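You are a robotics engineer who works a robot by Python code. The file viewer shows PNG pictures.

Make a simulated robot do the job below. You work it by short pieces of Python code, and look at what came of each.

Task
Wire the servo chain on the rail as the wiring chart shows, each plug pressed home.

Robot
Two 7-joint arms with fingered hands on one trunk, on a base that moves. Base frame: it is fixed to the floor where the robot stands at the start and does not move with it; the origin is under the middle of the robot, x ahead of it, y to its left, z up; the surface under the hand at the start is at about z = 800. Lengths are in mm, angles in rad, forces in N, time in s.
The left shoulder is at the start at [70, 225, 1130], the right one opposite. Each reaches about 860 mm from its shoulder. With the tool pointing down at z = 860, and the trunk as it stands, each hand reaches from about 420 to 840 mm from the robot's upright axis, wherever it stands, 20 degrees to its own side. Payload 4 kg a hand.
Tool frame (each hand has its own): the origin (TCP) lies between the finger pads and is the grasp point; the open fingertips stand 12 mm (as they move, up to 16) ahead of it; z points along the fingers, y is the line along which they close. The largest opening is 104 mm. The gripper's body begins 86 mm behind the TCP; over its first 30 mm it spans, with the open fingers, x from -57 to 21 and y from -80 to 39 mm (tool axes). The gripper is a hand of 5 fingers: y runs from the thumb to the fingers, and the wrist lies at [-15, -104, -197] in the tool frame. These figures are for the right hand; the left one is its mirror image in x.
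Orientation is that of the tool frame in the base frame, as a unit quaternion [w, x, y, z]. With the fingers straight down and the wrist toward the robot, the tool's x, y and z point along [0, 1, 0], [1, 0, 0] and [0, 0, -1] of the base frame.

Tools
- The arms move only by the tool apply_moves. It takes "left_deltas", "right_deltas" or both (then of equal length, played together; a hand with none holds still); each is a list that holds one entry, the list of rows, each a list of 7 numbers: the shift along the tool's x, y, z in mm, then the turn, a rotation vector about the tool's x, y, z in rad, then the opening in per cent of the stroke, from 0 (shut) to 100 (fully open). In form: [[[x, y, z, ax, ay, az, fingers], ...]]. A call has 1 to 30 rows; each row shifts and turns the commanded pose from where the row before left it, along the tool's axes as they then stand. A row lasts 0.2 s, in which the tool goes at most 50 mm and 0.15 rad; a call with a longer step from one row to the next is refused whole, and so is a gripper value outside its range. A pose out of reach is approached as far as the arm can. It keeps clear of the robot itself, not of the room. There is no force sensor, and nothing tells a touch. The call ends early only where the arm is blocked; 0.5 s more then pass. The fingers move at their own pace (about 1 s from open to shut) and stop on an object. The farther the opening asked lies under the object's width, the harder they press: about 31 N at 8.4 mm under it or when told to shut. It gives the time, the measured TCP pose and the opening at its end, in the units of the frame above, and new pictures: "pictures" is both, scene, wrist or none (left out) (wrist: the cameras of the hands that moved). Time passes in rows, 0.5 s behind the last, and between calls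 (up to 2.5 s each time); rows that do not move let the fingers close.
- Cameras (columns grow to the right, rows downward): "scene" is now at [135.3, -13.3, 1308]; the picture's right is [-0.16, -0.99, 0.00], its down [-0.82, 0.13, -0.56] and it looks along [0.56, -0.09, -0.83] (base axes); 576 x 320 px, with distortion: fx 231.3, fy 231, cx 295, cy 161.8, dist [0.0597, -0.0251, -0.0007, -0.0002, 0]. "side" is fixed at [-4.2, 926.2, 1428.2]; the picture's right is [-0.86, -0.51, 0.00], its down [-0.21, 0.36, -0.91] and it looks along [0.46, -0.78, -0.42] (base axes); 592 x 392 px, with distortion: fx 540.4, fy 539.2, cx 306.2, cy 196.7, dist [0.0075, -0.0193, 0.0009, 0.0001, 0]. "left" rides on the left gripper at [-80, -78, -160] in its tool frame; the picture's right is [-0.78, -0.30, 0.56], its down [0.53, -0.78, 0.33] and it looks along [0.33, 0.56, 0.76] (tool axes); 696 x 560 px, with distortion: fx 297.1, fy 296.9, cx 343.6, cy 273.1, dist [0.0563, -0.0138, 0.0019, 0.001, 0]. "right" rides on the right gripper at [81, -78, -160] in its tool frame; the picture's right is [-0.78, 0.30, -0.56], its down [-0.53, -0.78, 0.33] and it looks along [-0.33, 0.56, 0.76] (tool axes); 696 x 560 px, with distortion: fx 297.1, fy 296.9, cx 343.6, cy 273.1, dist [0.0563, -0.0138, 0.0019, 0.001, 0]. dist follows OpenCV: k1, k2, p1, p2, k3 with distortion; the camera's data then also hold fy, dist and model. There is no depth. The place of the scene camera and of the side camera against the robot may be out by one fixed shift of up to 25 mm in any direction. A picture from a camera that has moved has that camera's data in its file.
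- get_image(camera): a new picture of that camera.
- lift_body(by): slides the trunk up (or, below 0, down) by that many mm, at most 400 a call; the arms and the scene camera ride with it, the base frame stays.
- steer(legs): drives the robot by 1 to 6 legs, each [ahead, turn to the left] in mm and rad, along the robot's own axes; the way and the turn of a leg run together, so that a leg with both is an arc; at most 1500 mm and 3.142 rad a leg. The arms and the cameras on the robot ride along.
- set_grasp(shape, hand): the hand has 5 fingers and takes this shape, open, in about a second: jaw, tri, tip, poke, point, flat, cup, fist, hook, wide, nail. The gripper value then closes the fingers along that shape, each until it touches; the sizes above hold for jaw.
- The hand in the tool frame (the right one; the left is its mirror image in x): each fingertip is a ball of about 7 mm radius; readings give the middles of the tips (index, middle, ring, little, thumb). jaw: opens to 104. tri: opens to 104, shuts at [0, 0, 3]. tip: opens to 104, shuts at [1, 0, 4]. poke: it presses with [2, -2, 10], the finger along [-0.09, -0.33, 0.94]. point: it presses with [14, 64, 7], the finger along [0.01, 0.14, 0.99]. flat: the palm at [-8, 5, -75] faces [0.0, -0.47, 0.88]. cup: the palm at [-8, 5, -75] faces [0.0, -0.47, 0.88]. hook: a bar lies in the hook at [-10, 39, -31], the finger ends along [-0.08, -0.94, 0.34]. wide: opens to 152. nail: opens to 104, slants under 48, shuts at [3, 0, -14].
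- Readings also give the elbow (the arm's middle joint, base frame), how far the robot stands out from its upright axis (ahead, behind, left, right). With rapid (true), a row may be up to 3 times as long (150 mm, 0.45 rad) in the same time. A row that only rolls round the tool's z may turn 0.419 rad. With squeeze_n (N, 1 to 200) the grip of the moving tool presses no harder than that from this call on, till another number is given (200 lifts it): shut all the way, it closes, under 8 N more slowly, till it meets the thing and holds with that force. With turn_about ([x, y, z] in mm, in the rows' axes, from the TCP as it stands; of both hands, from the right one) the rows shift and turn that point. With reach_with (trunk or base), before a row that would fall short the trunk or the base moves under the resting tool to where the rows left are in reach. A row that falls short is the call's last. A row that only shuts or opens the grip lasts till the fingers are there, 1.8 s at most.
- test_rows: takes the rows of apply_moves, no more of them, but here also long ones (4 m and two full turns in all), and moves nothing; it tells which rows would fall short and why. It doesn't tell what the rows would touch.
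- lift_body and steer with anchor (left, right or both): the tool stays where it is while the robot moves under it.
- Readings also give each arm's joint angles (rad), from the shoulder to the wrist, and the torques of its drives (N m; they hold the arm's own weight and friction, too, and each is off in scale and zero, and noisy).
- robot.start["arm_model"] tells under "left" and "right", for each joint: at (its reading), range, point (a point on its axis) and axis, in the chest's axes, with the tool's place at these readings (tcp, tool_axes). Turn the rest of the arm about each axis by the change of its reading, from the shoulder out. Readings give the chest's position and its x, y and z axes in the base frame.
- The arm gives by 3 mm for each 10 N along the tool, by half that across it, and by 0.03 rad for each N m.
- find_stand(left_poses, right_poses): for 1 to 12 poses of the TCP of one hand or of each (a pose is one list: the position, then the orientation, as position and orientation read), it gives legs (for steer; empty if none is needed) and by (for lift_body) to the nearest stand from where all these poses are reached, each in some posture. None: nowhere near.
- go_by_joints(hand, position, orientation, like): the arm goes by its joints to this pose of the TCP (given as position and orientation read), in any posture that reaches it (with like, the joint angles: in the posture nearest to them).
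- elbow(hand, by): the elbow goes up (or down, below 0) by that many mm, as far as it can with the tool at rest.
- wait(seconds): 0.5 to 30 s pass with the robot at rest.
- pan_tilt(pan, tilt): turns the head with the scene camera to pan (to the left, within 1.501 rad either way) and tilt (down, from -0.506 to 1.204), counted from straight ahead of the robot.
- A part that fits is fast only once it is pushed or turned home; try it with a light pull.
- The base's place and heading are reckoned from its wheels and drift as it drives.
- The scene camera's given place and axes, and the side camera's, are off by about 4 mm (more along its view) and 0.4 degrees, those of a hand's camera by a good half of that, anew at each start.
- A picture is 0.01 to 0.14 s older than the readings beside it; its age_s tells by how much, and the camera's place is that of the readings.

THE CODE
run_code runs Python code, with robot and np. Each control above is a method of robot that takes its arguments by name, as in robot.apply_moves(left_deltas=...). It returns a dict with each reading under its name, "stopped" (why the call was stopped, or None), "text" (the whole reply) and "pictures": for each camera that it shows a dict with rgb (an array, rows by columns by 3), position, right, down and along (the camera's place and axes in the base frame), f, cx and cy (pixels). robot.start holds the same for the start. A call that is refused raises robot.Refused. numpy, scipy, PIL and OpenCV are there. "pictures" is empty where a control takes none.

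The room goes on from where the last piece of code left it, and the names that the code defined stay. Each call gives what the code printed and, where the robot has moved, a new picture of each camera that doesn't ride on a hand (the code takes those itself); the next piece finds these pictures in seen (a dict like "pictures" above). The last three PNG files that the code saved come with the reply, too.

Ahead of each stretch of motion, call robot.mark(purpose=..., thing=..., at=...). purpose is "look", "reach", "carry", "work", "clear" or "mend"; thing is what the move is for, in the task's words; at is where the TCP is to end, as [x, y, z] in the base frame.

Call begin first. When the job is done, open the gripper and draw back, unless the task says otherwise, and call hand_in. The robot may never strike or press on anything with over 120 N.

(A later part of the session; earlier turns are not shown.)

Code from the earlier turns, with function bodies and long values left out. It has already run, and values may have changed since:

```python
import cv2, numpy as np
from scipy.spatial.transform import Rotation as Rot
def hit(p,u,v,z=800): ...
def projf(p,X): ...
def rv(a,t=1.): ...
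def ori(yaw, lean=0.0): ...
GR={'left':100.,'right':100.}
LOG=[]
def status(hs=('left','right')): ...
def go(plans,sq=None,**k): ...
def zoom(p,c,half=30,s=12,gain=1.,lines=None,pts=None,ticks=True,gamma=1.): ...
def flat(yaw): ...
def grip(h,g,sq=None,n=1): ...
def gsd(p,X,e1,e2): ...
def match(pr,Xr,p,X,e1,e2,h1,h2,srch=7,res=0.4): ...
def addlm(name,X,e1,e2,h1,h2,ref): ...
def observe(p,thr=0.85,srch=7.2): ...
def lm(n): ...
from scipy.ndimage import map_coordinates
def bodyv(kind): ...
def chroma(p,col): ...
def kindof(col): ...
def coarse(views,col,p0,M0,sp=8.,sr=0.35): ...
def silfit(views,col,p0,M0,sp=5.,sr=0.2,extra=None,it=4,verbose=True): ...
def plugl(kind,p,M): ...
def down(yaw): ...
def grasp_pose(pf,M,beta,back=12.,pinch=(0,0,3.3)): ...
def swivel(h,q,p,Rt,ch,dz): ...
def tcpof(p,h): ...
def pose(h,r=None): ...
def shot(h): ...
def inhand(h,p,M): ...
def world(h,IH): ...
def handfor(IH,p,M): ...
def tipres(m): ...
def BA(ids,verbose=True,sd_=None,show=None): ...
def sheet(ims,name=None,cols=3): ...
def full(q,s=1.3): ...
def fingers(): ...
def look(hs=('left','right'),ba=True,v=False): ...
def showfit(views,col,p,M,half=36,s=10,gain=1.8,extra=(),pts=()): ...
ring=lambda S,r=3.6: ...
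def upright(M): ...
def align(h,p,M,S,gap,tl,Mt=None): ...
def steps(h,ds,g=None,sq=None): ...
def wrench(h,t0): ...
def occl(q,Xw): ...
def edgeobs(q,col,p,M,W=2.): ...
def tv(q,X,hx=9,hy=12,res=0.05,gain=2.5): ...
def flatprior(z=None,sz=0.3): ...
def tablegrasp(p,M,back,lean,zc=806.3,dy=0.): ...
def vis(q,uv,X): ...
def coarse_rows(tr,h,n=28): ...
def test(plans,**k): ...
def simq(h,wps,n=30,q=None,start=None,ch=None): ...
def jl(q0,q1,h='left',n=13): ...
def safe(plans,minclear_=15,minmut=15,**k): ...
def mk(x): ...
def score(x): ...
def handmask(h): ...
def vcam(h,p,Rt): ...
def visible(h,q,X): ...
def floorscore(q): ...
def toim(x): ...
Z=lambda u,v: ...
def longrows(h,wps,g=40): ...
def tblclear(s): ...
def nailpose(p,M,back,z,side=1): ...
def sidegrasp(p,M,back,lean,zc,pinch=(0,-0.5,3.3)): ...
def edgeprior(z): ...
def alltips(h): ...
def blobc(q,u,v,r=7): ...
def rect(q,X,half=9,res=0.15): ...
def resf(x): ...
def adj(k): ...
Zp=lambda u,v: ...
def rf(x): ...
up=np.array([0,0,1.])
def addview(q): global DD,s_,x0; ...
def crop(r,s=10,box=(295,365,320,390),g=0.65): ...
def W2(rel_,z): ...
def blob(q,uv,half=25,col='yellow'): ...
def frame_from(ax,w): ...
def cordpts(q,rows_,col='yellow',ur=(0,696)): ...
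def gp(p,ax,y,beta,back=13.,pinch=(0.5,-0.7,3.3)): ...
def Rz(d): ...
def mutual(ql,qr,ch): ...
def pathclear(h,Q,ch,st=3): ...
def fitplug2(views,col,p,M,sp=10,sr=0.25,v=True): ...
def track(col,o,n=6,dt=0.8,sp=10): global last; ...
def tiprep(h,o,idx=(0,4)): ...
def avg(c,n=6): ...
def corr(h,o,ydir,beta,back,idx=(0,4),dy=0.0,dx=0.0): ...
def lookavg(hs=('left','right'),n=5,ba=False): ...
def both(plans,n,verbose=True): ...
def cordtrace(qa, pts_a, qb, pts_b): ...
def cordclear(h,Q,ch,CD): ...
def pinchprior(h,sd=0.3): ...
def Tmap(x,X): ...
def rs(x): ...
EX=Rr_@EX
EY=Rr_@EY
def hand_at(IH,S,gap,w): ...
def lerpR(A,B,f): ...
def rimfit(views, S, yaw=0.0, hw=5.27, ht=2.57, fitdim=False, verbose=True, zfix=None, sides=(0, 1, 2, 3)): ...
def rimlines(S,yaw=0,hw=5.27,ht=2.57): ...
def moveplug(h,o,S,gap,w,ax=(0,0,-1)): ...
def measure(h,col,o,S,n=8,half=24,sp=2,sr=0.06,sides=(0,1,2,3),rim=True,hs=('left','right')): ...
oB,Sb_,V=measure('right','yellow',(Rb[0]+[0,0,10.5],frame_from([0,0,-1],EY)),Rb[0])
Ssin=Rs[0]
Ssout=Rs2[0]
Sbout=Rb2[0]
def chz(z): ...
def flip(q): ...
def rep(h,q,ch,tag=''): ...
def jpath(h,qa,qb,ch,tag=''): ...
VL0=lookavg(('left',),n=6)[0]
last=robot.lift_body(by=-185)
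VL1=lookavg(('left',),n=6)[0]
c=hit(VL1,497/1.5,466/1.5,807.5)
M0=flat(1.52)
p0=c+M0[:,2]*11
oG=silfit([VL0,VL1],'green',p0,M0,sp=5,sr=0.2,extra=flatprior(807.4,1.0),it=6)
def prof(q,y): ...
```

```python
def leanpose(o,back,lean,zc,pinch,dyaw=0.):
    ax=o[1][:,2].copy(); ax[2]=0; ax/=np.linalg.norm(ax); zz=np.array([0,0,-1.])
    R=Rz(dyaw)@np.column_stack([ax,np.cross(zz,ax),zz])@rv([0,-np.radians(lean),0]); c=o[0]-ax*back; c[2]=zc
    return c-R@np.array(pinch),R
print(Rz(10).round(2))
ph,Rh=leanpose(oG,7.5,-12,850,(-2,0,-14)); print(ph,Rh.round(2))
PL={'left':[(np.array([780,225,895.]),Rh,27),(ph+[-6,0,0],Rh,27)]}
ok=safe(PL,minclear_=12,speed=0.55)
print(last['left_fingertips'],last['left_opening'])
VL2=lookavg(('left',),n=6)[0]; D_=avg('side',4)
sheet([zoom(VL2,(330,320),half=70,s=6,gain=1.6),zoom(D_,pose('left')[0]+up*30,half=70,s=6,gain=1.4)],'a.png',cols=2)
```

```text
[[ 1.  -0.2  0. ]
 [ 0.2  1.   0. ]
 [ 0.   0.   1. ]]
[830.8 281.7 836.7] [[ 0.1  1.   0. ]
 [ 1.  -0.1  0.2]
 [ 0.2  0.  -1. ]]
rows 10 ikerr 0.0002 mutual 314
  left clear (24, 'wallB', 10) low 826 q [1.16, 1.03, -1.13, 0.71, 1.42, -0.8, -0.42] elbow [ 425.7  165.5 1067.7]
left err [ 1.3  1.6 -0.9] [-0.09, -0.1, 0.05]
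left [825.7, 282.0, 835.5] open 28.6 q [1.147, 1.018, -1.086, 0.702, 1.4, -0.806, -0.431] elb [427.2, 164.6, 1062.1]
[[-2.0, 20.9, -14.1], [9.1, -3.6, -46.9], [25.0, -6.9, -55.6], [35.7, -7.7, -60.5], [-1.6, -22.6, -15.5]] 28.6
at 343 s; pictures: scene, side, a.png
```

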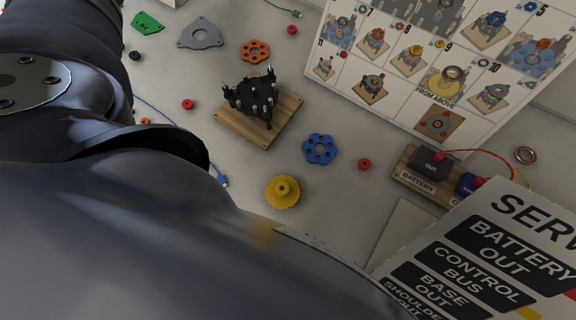

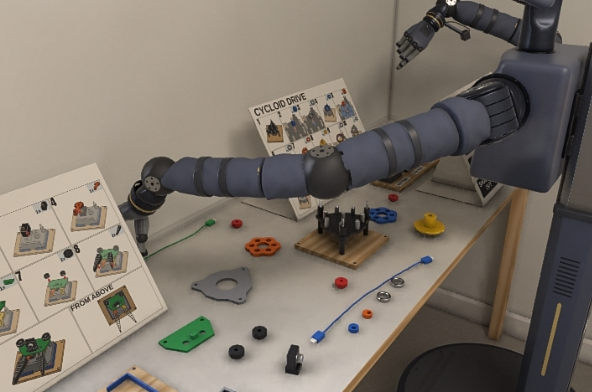

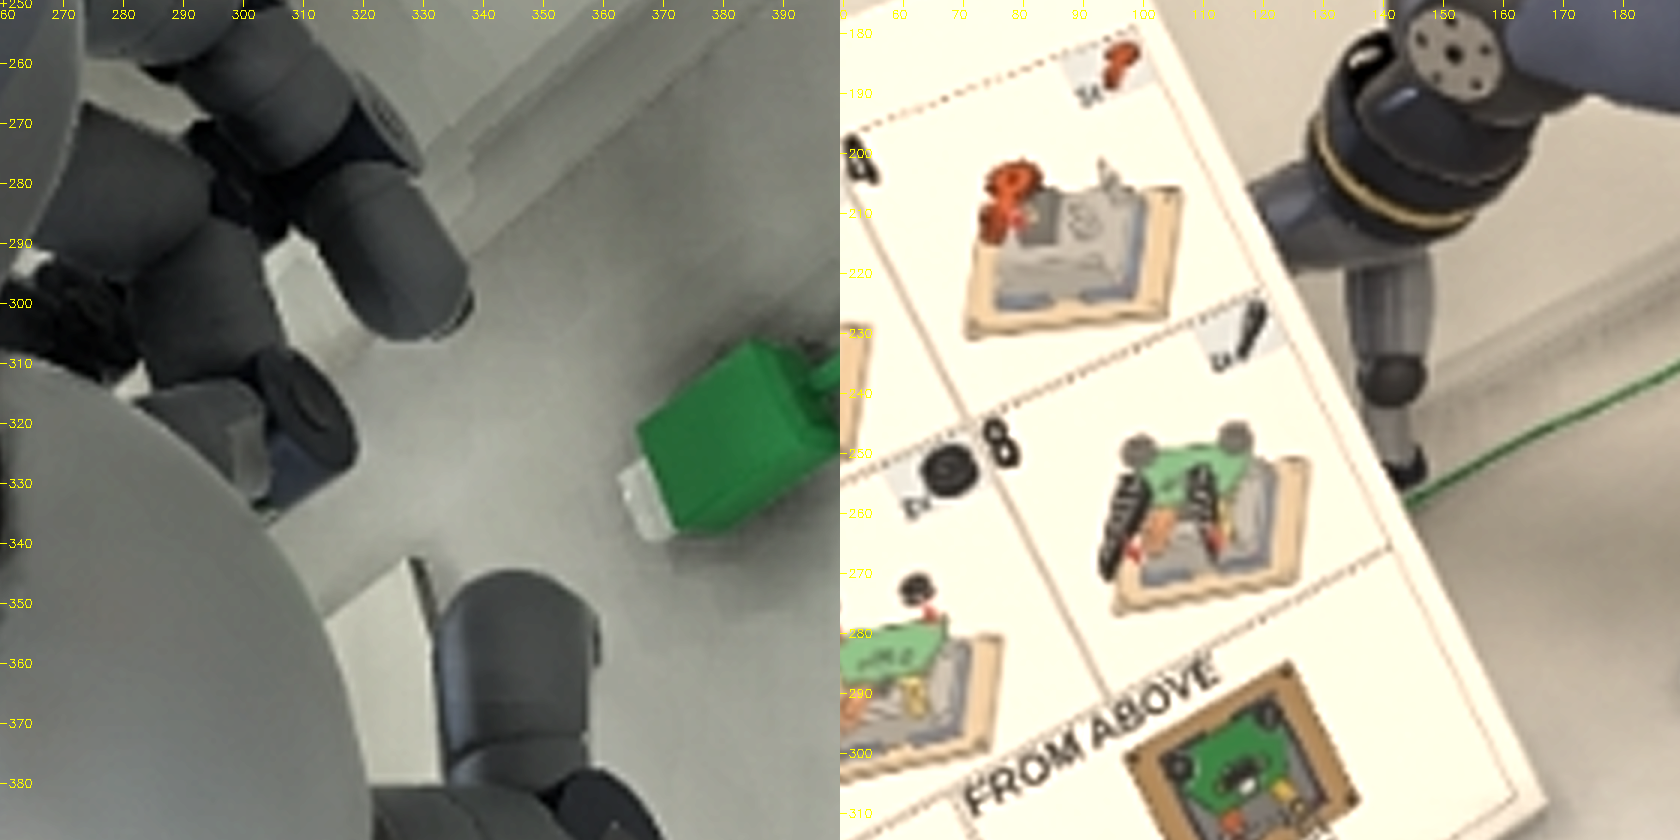

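```python
oG2=silfit([VL1,VL2],'green',oG[0],oG[1],sp=5,sr=0.2,extra=flatprior(806.0,1.5),it=6)
oG3=silfit([VL2],'green',oG[0],oG[1],sp=5,sr=0.2,extra=flatprior(806.0,1.5),it=6)
oG4=silfit([VL0,VL1,VL2],'green',oG[0],oG[1],sp=5,sr=0.2,extra=flatprior(806.0,1.5),it=6)
for o in (oG2,oG3,oG4): print('yaw',np.degrees(np.arctan2(o[1][1,2],o[1][0,2]))); tiprep('left',o)
sheet(showfit([VL2],'green',*oG2,half=30,s=12,gain=1.3)+showfit([VL2],'green',*oG3,half=30,s=12,gain=1.3),'a.png',cols=2)
print(pose('left')[0],last['left_joint torques'])
```

```text
n [38, 70] rms 0.17 front [831.5 285.1 804.2] axis [0.072, 0.997, -0.0] w [-0.997, 0.072, -0.0] sd [0.22, 0.25, 0.39] [0.2 0.2 0.4]
n [70] rms 0.17 front [831.4 284.9 804.5] axis [0.071, 0.997, -0.0] w [-0.997, 0.071, 0.0] sd [0.28, 0.32, 0.53] [0.2 0.2 0.4]
n [22, 38, 70] rms 0.17 front [831.6 285.1 804.1] axis [0.071, 0.997, -0.0] w [-0.997, 0.071, -0.0] sd [0.21, 0.24, 0.38] [0.2 0.2 0.4]
yaw 85.88697369192468
  tip in plug [-15.6  45.1  -7.1]
  tip in plug [27.9 46.5 -7. ]
yaw 85.9267060444646
  tip in plug [-15.7  44.8  -7. ]
  tip in plug [27.8 46.1 -6.8]
yaw 85.9179962709437
  tip in plug [-15.5  45.2  -7.2]
  tip in plug [28.  46.5 -7.1]
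[826.1 283.2 835.8] [14.0, 5.73, 5.26, -0.08, -0.02, 0.75, 0.2]
at 343 s; pictures: a.png
```

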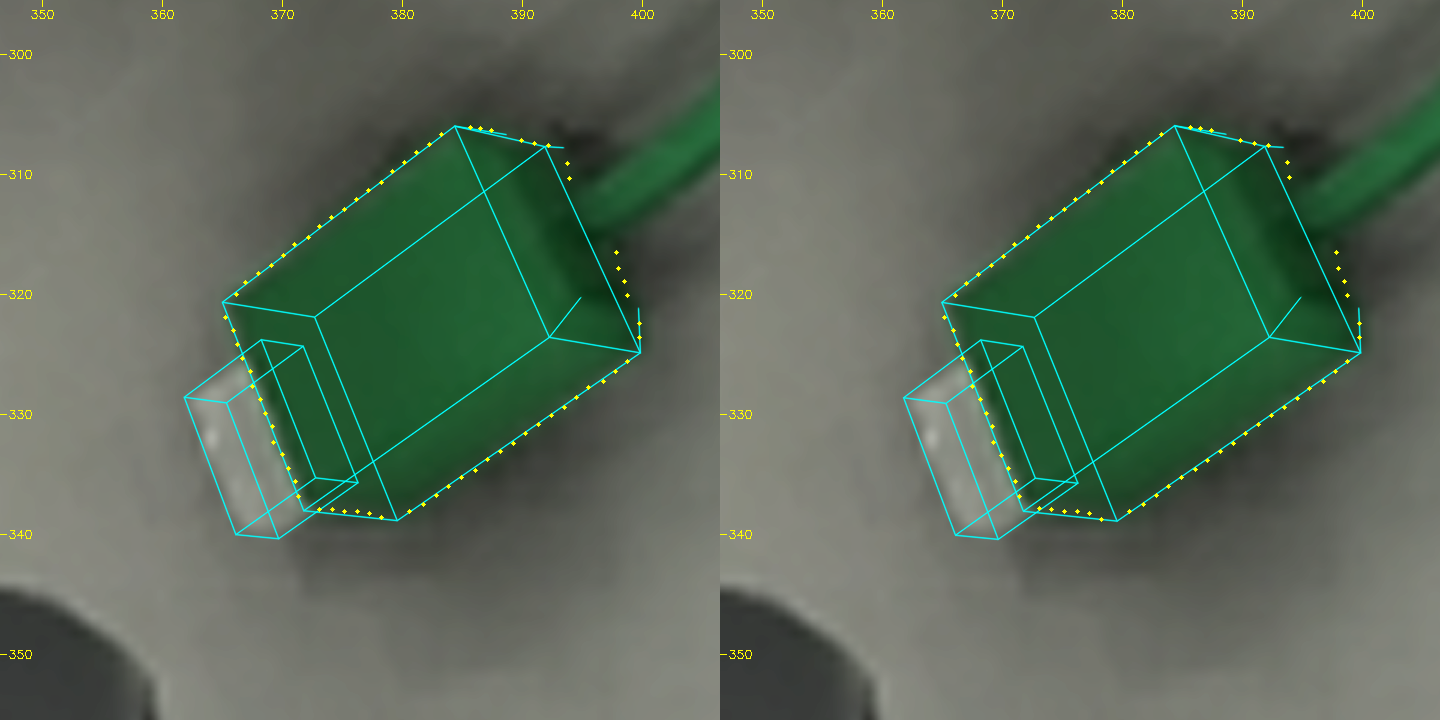

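```python
p,R=pose('left'); tp=[alltips('left')[i] for i in (0,4)]; mid=(tp[0]+tp[1])/2
o=oG2; w=o[1][:,0]; ax=o[1][:,2]
D=rv(-ax*np.radians(1.6)); d=(tp[0]-tp[1]); print((D@d)[2],d[2])
if abs((D@d)[2])>abs(d[2]): D=D.T
tgt=o[0]-ax*7.3+up*8.5
pg=tgt+D@(p-mid); print(pg-p)
tq0=np.array(last['left_joint torques'])
go({'left':[(pg+up*16,D@R,25),(pg,D@R,25)]},speed=0.25)
VL3=lookavg(('left',),n=6)[0]
o3=silfit([VL3],'green',o[0],o[1],sp=2,sr=0.1,extra=flatprior(804.3,0.7),it=6); tiprep('left',o3); print(wrench('left',tq0),last['left_opening'])
sheet(showfit([VL3],'green',*o3,half=45,s=9,gain=1.6)+[zoom(VL3,o3[0],half=45,s=9,gain=2.0)],'a.png',cols=2)
```

```text
-0.1544147914997416 -1.3696143133086025
[  6.5  -0.7 -37.2]
left err [-0.7 -1.5 -1.6] [0.12, 0.17, 0.36]
left [832.0, 281.3, 797.2] open 26.7 q [1.101, 0.962, -1.114, 0.602, 1.478, -0.696, -0.496] elb [434.9, 150.9, 1048.9]
n [80] rms 0.15 front [830.9 283.  804.2] axis [0.062, 0.998, -0.0] w [-0.998, 0.062, 0.0] sd [0.21, 0.26, 0.32] [0.2 0.2 0.4]
  tip in plug [-20.5   6.6  -7.2]
  tip in plug [20.8  7.  -6.9]
[ 5.5  1.6 -4.3] 26.7
at 344 s; pictures: scene, side, a.png
```

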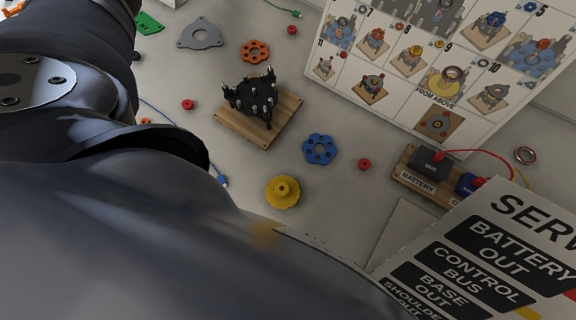

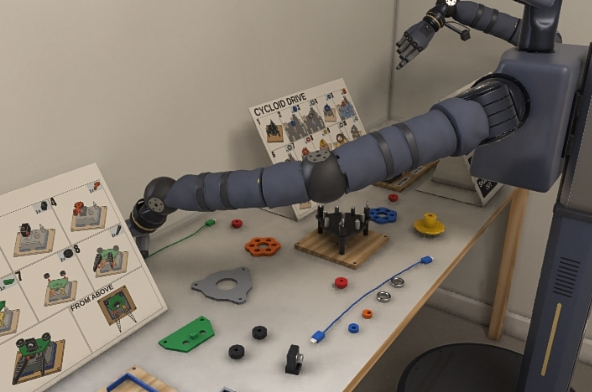

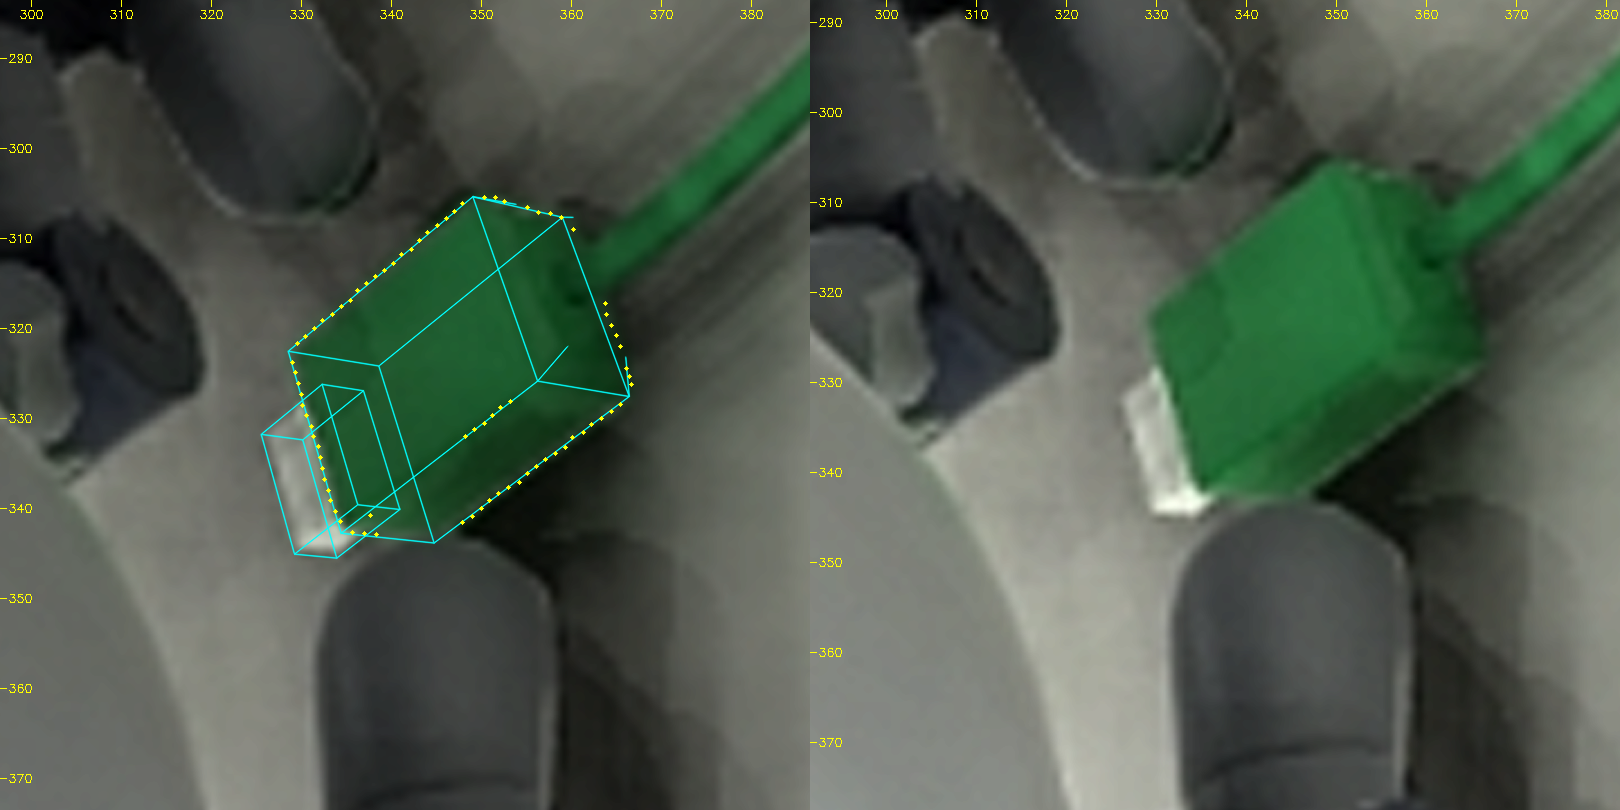

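```python
tq0=np.array(last['left_joint torques'])
steps('left',[-up*2.4,-up*2.4]); print(wrench('left',tq0))
VL3=lookavg(('left',),n=6)[0]
o3=silfit([VL3],'green',o3[0],o3[1],sp=2,sr=0.1,extra=flatprior(804.3,0.7),it=6); tiprep('left',o3)
sheet(showfit([VL3],'green',*o3,half=45,s=9,gain=1.6)+[zoom(VL3,o3[0],half=45,s=9,gain=2.0)],'a.png',cols=2)
```

```text
left moved [ 0.2  1.4 -4.1] asked [ 0.   0.  -4.8] rot [ 0.  -0.   0.1] tq [13.65, 6.54, 4.73, 0.58, 0.11, 0.74, 0.25] tips [-2.3, 19.7, -14.1] [-1.9, -21.6, -15.5]
[-2.4 -0.5  2.9]
n [90] rms 0.16 front [830.9 284.3 803.3] axis [0.059, 0.998, -0.001] w [-0.998, 0.059, 0.002] sd [0.2, 0.25, 0.3] [0.2 0.2 0.3]
  tip in plug [-20.7   3.5  -7. ]
  tip in plug [20.6  3.8 -6.7]
at 345 s; pictures: scene, side, a.png
```

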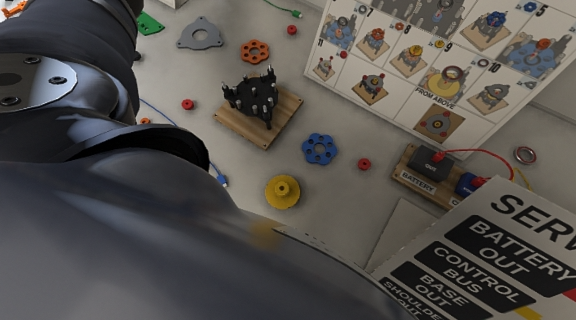

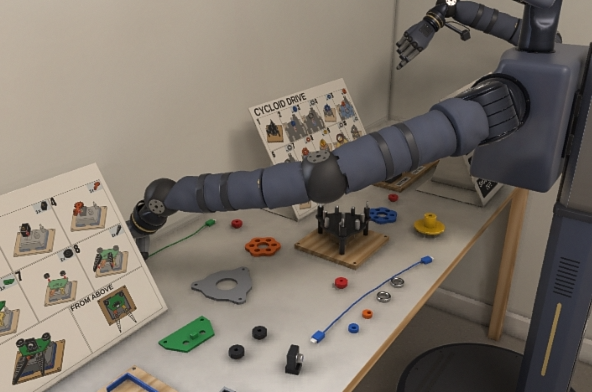

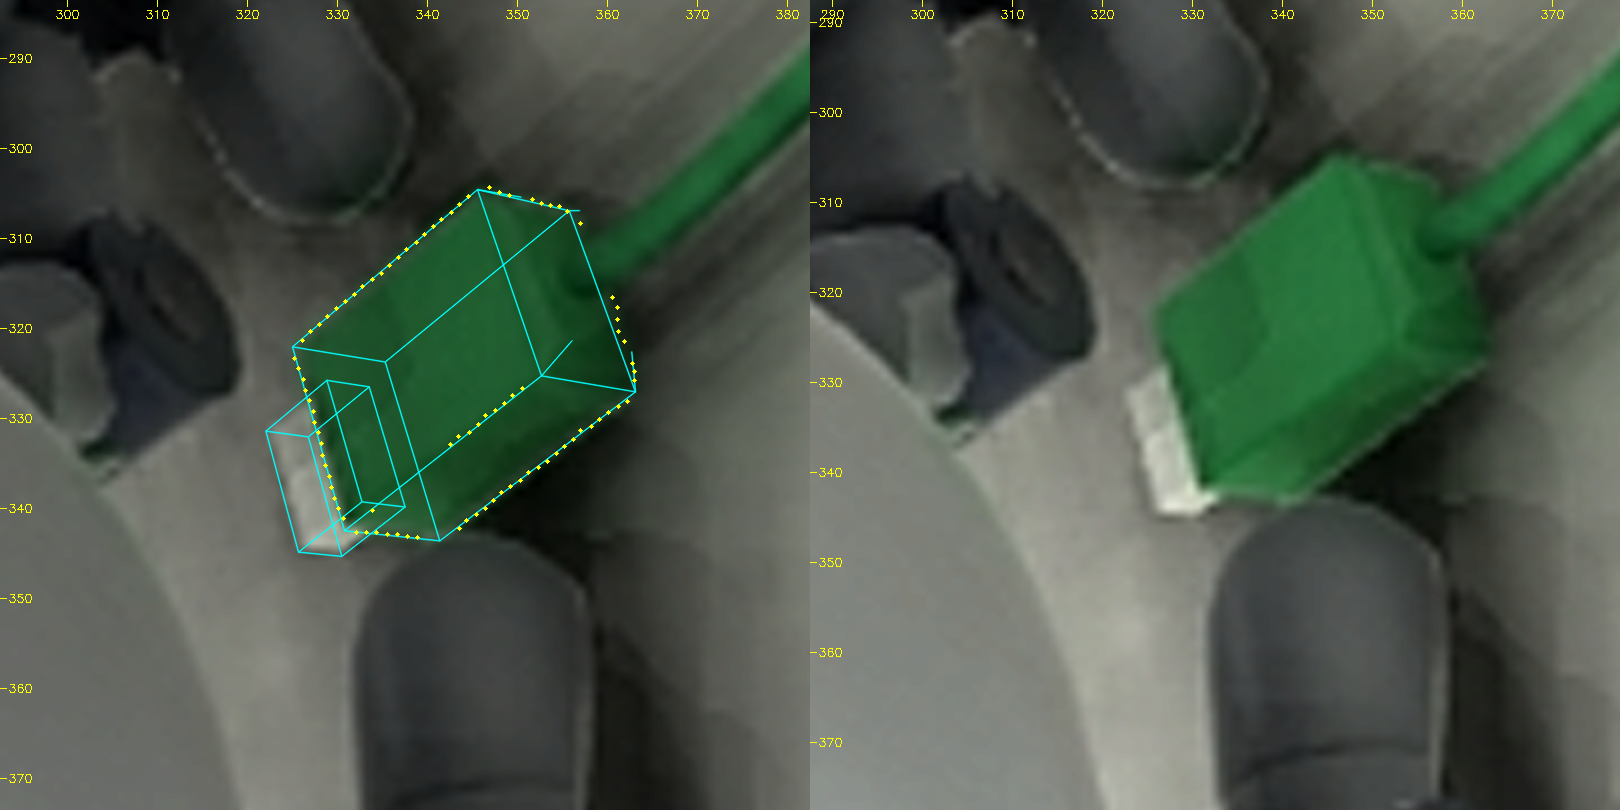

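```python
tq1=np.array(last['left_joint torques'])
steps('left',[-up*1.8]); print(wrench('left',tq1),wrench('left',tq0))
VL3=lookavg(('left',),n=6)[0]
o3=silfit([VL3],'green',o3[0],o3[1],sp=2,sr=0.1,extra=flatprior(803.5,1.0),it=6); tiprep('left',o3)
sheet(showfit([VL3],'green',*o3,half=45,s=9,gain=1.6)+[zoom(VL3,o3[0],half=45,s=9,gain=2.0)],'a.png',cols=2)
```

```text
left moved [ 0.6 -1.6  1.6] asked [ 0.   0.  -1.8] rot [-0.1 -0.3  0.1] tq [11.55, 5.92, 3.68, 0.94, 0.05, 0.14, 0.25] tips [-2.3, 19.7, -14.1] [-1.9, -21.6, -15.5]
[2.4 1.6 2.2] [-0.   1.1  5.2]
n [91] rms 0.16 front [831.9 283.1 805. ] axis [0.063, 0.998, -0.001] w [-0.998, 0.063, 0.001] sd [0.21, 0.26, 0.31] [0.2 0.2 0.3]
  tip in plug [-20.2   3.6  -7.4]
  tip in plug [21.1  3.6 -7.3]
at 346 s; pictures: scene, side, a.png
```

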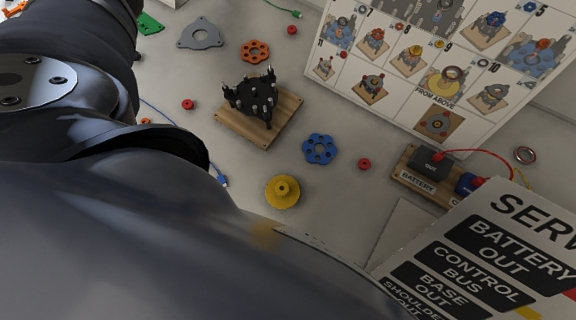

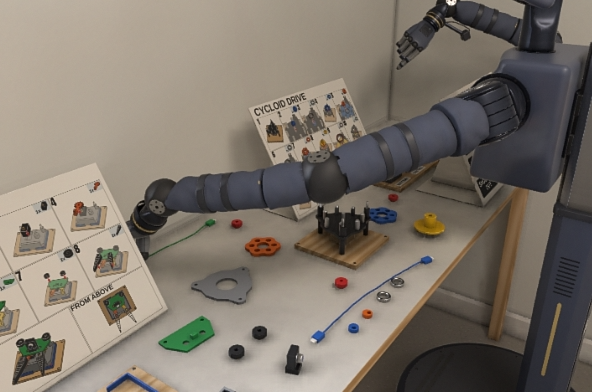

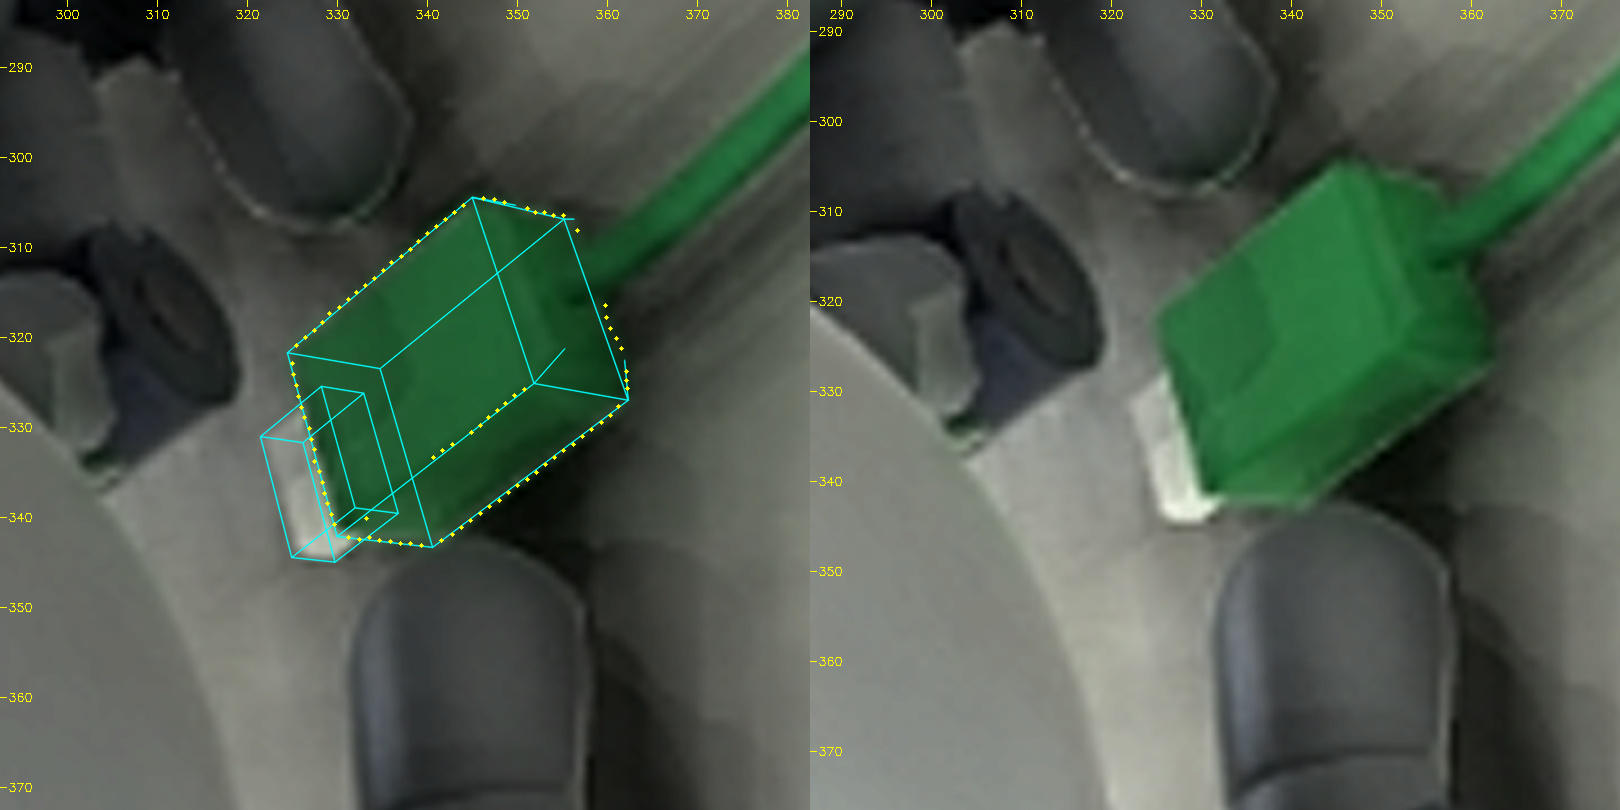

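```python
robot.mark(purpose='reach',thing='green cable, left plug',at=[float(v) for v in pose('left')[0]])
grip('left',0,sq=5)
VL4=lookavg(('left',),n=6)[0]
o4=silfit([VL4],'green',o3[0],o3[1],sp=2,sr=0.15,it=6); tiprep('left',o4); print(wrench('left',tq0))
sheet(showfit([VL4],'green',*o4,half=40,s=10,gain=1.6)+[zoom(VL4,o4[0],half=40,s=10,gain=2.0)],'a.png',cols=2)
```

```text
left opening 16.8 [-2.9, 13.2, -13.8] [-2.7, -16.1, -14.6] [831.2, 281.3, 793.7]
n [64] rms 0.15 front [832.1 283.3 804.7] axis [0.063, 0.998, -0.001] w [-0.998, 0.063, 0.017] sd [0.46, 0.5, 0.61] [0.8 0.5 0.5]
  tip in plug [-13.2   3.4  -8.5]
  tip in plug [16.1  2.8 -8.5]
[-3.4 -0.7  6.2]
at 346 s; pictures: scene, side, a.png
```

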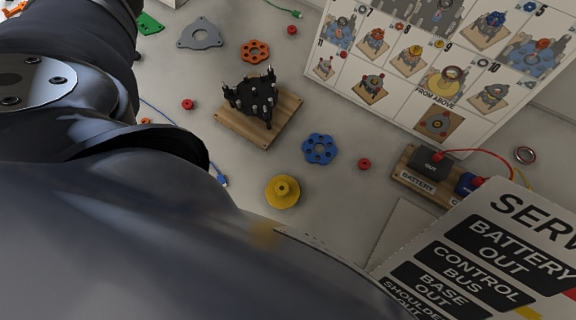

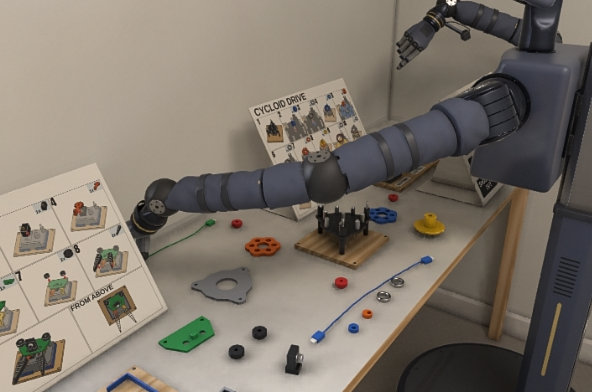

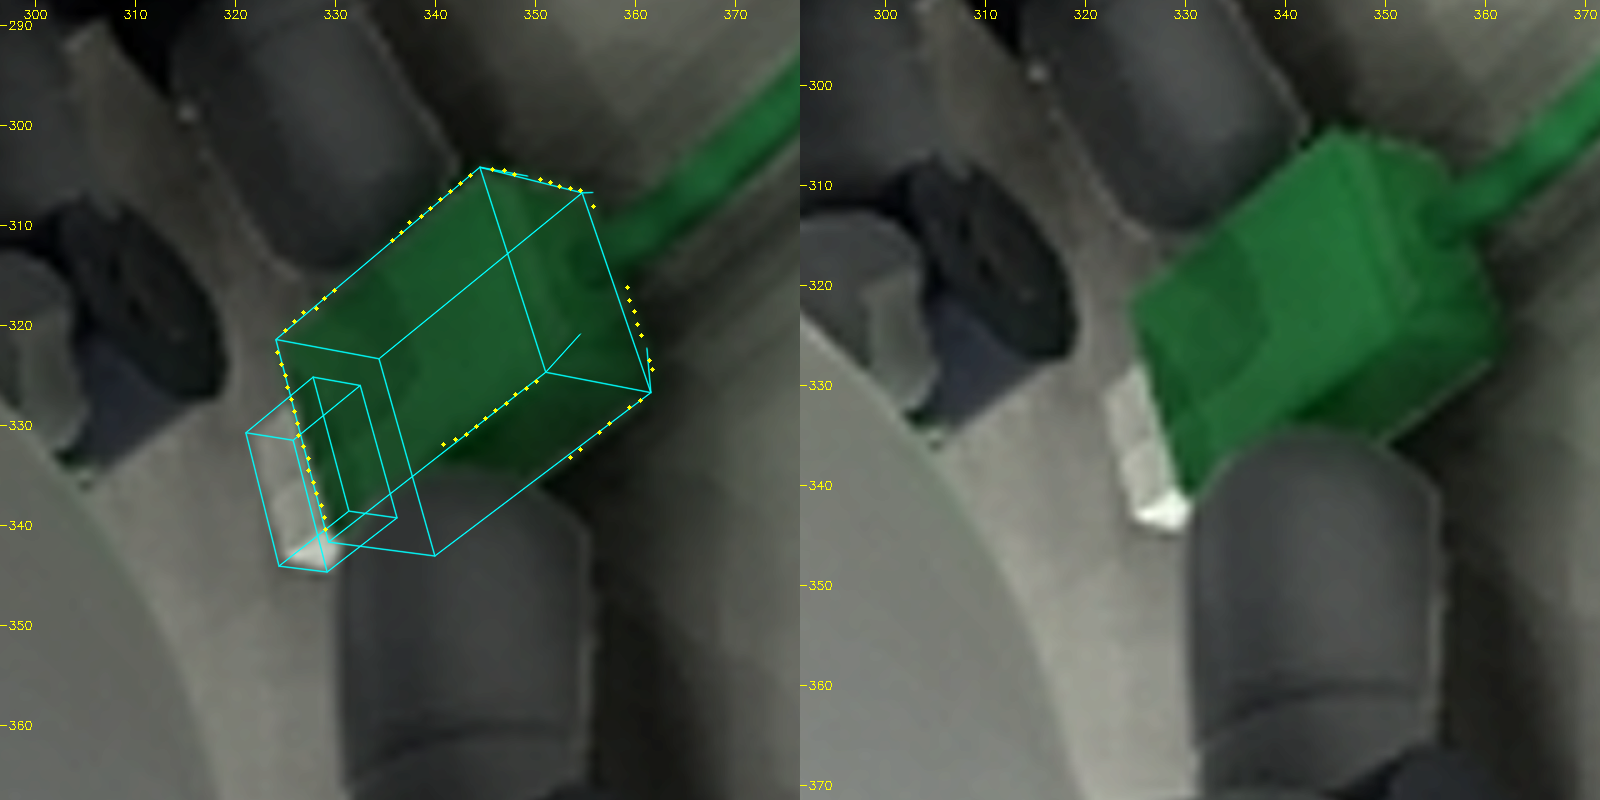

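```python
last=robot.wait(seconds=0.6); print(last['left_opening'],last['left_fingertips'])
VL4=lookavg(('left',),n=6)[0]
o4=silfit([VL4],'green',o3[0],o3[1],sp=2,sr=0.15,it=6); tiprep('left',o4); print(wrench('left',tq0))
sheet(showfit([VL4],'green',*o4,half=40,s=10,gain=1.6)+[zoom(VL4,o4[0],half=40,s=10,gain=2.0)],'a.png',cols=2)
```

```text
11.4 [[-3.9, 11.2, -14.1], [8.4, -4.4, -49.2], [23.9, -7.2, -56.7], [35.0, -7.3, -63.1], [-2.8, -13.8, -16.5]]
n [53] rms 0.15 front [831.8 282.6 805.4] axis [0.062, 0.998, 0.001] w [-0.998, 0.062, 0.03] sd [0.45, 0.49, 0.61] [0.8 0.7 0.6]
  tip in plug [-11.9   2.8  -8.8]
  tip in plug [13.2  3.8 -8.2]
[-1.3 -0.1  5.6]
at 347 s; pictures: scene, side, a.png
```

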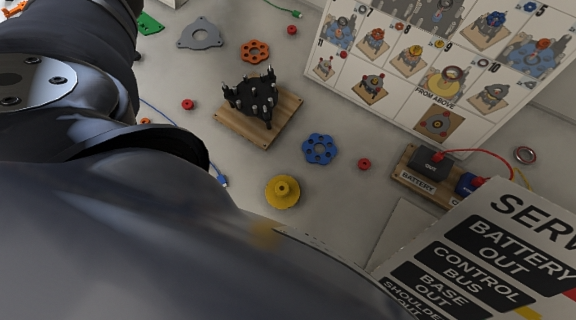

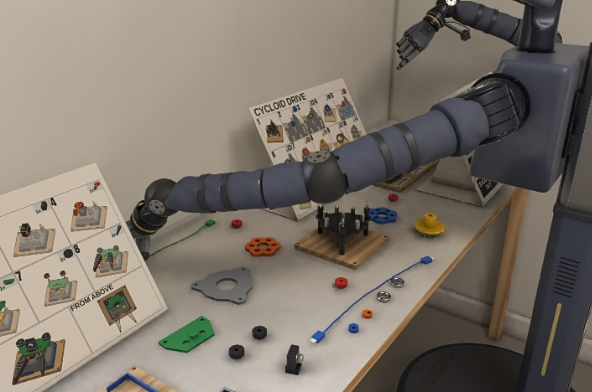

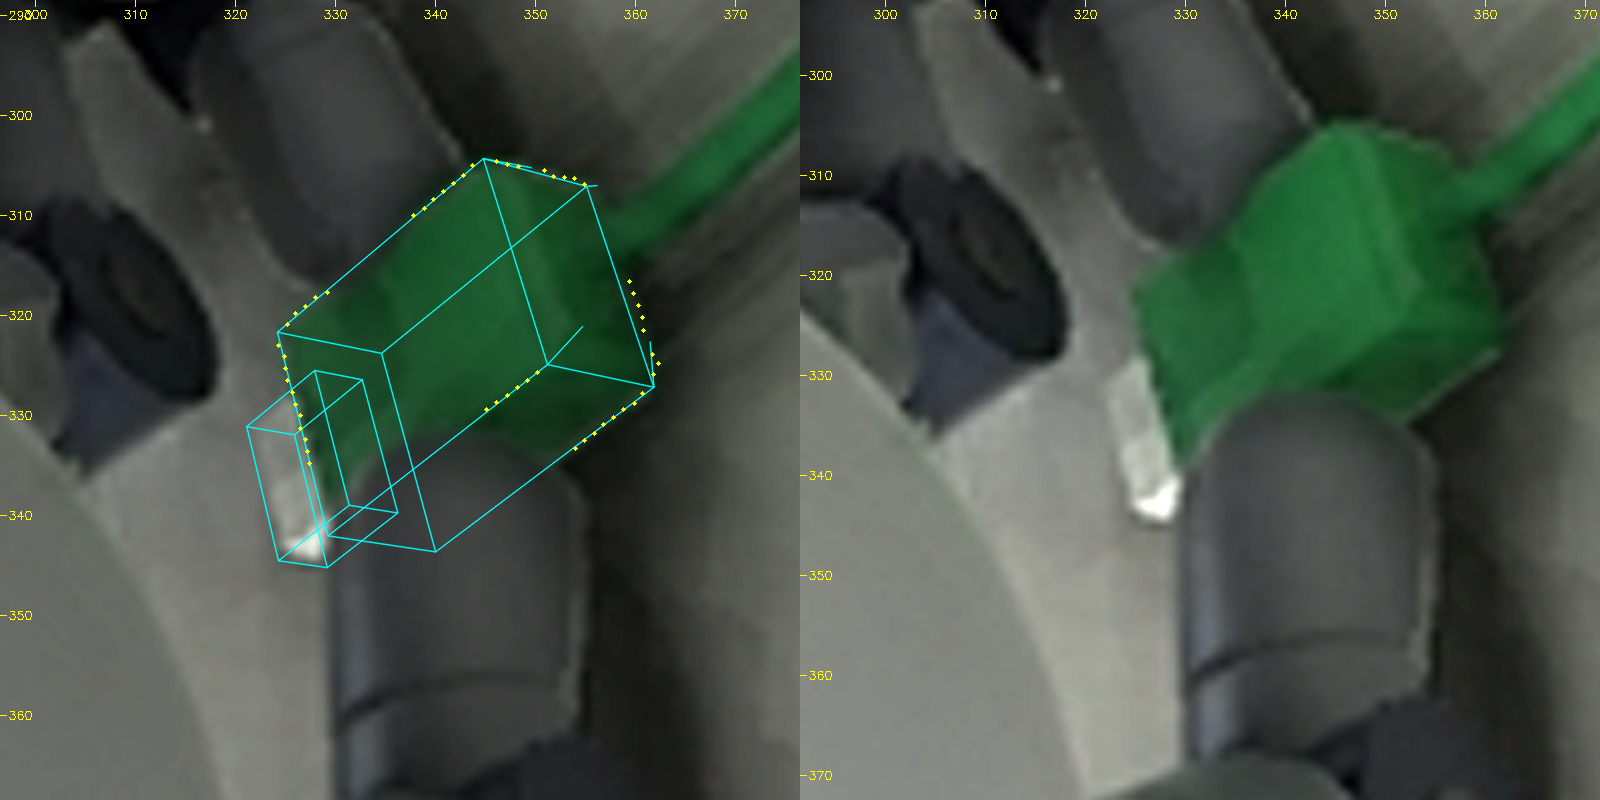

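```python
def inhand(h,o):
    p,R=pose(h); return R.T@(o[0]-p),R.T@o[1]
def outhand(h,IH,pr_=None):
    p,R=pr_ or pose(h); return p+R@IH[0],R@IH[1]
IHl=inhand('left',o4); print(IHl[0],IHl[1].round(2))
robot.mark(purpose='carry',thing='green cable',at=[828,275,830])
steps('left',[up*8,up*8+[-1,-1,0],up*8+[-2,-3,0],up*8+[-2,-3,0]])
VL5=lookavg(('left',),n=6)[0]
o5=silfit([VL5],'green',*outhand('left',IHl),sp=2,sr=0.25,it=6); tiprep('left',o5); IH5=inhand('left',o5); print(IH5[0],np.degrees(Rot.from_matrix(IH5[1]@IHl[1].T).as_rotvec()),last['left_opening'])
sheet(showfit([VL5],'green',*o5,half=40,s=10,gain=1.6)+[zoom(VL5,o5[0],half=40,s=10,gain=2.0),full(VL5,1.2)],'a.png',cols=3)
```

```text
[  4.3  -0.9 -10.3] [[ 0.   0.2  1. ]
 [-1.   0.1 -0. ]
 [-0.1 -1.   0.2]]
left moved [-5.7 -6.3 29.7] asked [-5. -7. 32.] rot [0.1 0.2 0. ] tq [13.82, 6.17, 5.7, 0.21, 0.12, 0.64, 0.22] tips [-2.6, 12.1, -13.4] [-3.3, -13.8, -14.2]
n [52] rms 0.15 front [826.5 277.1 834.4] axis [0.05, 0.998, 0.032] w [-0.997, 0.047, 0.061] sd [0.45, 0.5, 0.62] [0.9 0.7 0.6]
  tip in plug [-12.3   3.7  -8.3]
  tip in plug [13.5  2.  -8.8]
[ 4.9 -0.6 -9.5] [ 1.6  1.7 -0.3] 10.2
at 348 s; pictures: scene, side
```

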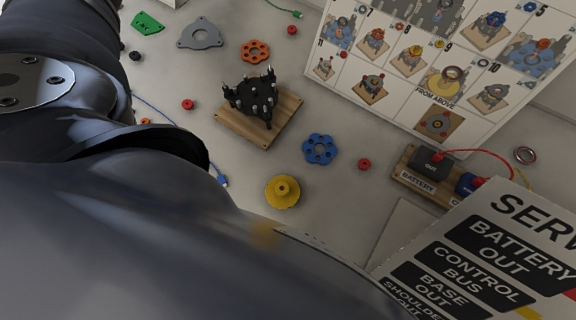

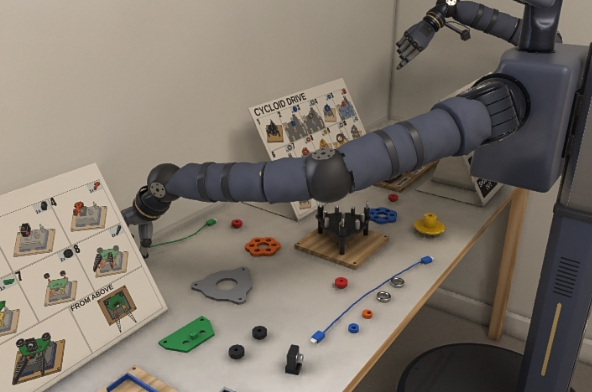

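```python
sheet(showfit([VL5],'green',*o5,half=40,s=9,gain=1.6)+[full(VL5,1.2)],'b.png',cols=2)
oGR=silfit([VL0,VL1],'green',np.array([809,19,805.]),flat(-1.62),sp=5,sr=0.2,extra=flatprior(805,1.0),it=6)
print(np.degrees(np.arctan2(oGR[1][1,2],oGR[1][0,2])))
```

```text
n [29, 47] rms 0.18 front [812.4  18.7 804.8] axis [-0.078, -0.997, 0.0] w [0.997, -0.078, 0.003] sd [0.46, 4.98, 0.41] [0.2 0.2 0.7]
-94.50057002867302
at 348 s; pictures: b.png
```

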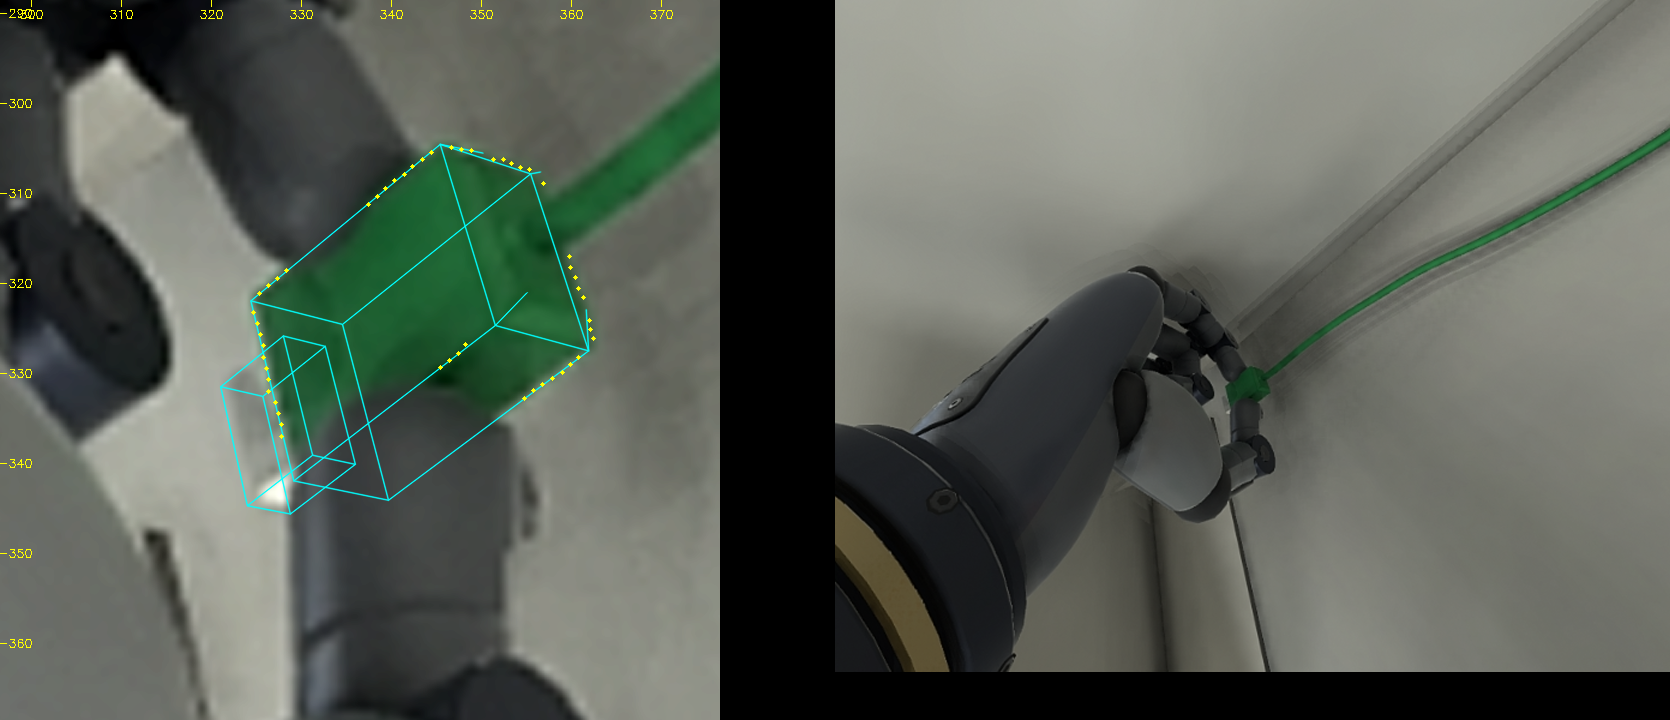

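```python
p,R=pose('left')
PL={'left':[(np.array([818,255,905.]),R,0),(np.array([810,195,1000.]),ori(0,-10),0),(np.array([800,140,1075.]),ori(0,-8),0)]}
robot.mark(purpose='carry',thing='green cable',at=[800,140,1075])
ok=safe(PL,minclear_=14,speed=0.42)
VL6=lookavg(('left',),n=2)[0]
o6=silfit([VL6],'green',*outhand('left',IH5),sp=2,sr=0.25,it=6); tiprep('left',o6); IH6=inhand('left',o6); print(IH6[0],np.degrees(Rot.from_matrix(IH6[1]@IHl[1].T).as_rotvec()),last['left_opening'])
sheet(showfit([VL6],'green',*o6,half=40,s=9,gain=1.6)+[full(VL6,1.2)],'c.png',cols=2)
```

```text
rows 18 ikerr 0.0001 mutual 314
  left clear (21, 'wallB', 0) low 813 q [1.56, 1.1, -1.09, 1.27, 1.22, -1.39, 0.07] elbow [ 416.7  180.7 1141.2]
left err [-0.5  0.1 -0.3] [-0.16, -0.29, -0.19]
left [798.0, 140.7, 1074.7] open 10.1 q [1.555, 1.112, -1.084, 1.285, 1.218, -1.389, 0.07] elb [415.1, 182.8, 1137.6]
n [45] rms 0.17 front [ 799.4  144.3 1084.7] axis [0.103, 0.994, 0.033] w [-0.994, 0.101, 0.047] sd [0.46, 0.47, 0.7] [1.2 1.1 0.7]
  tip in plug [-10.7   3.9  -9.1]
  tip in plug [13.4  3.1 -9.3]
[ 5.4 -0.5 -9.5] [-0.8  6.   0.9] 10.1
at 353 s; pictures: scene, side, c.png
```

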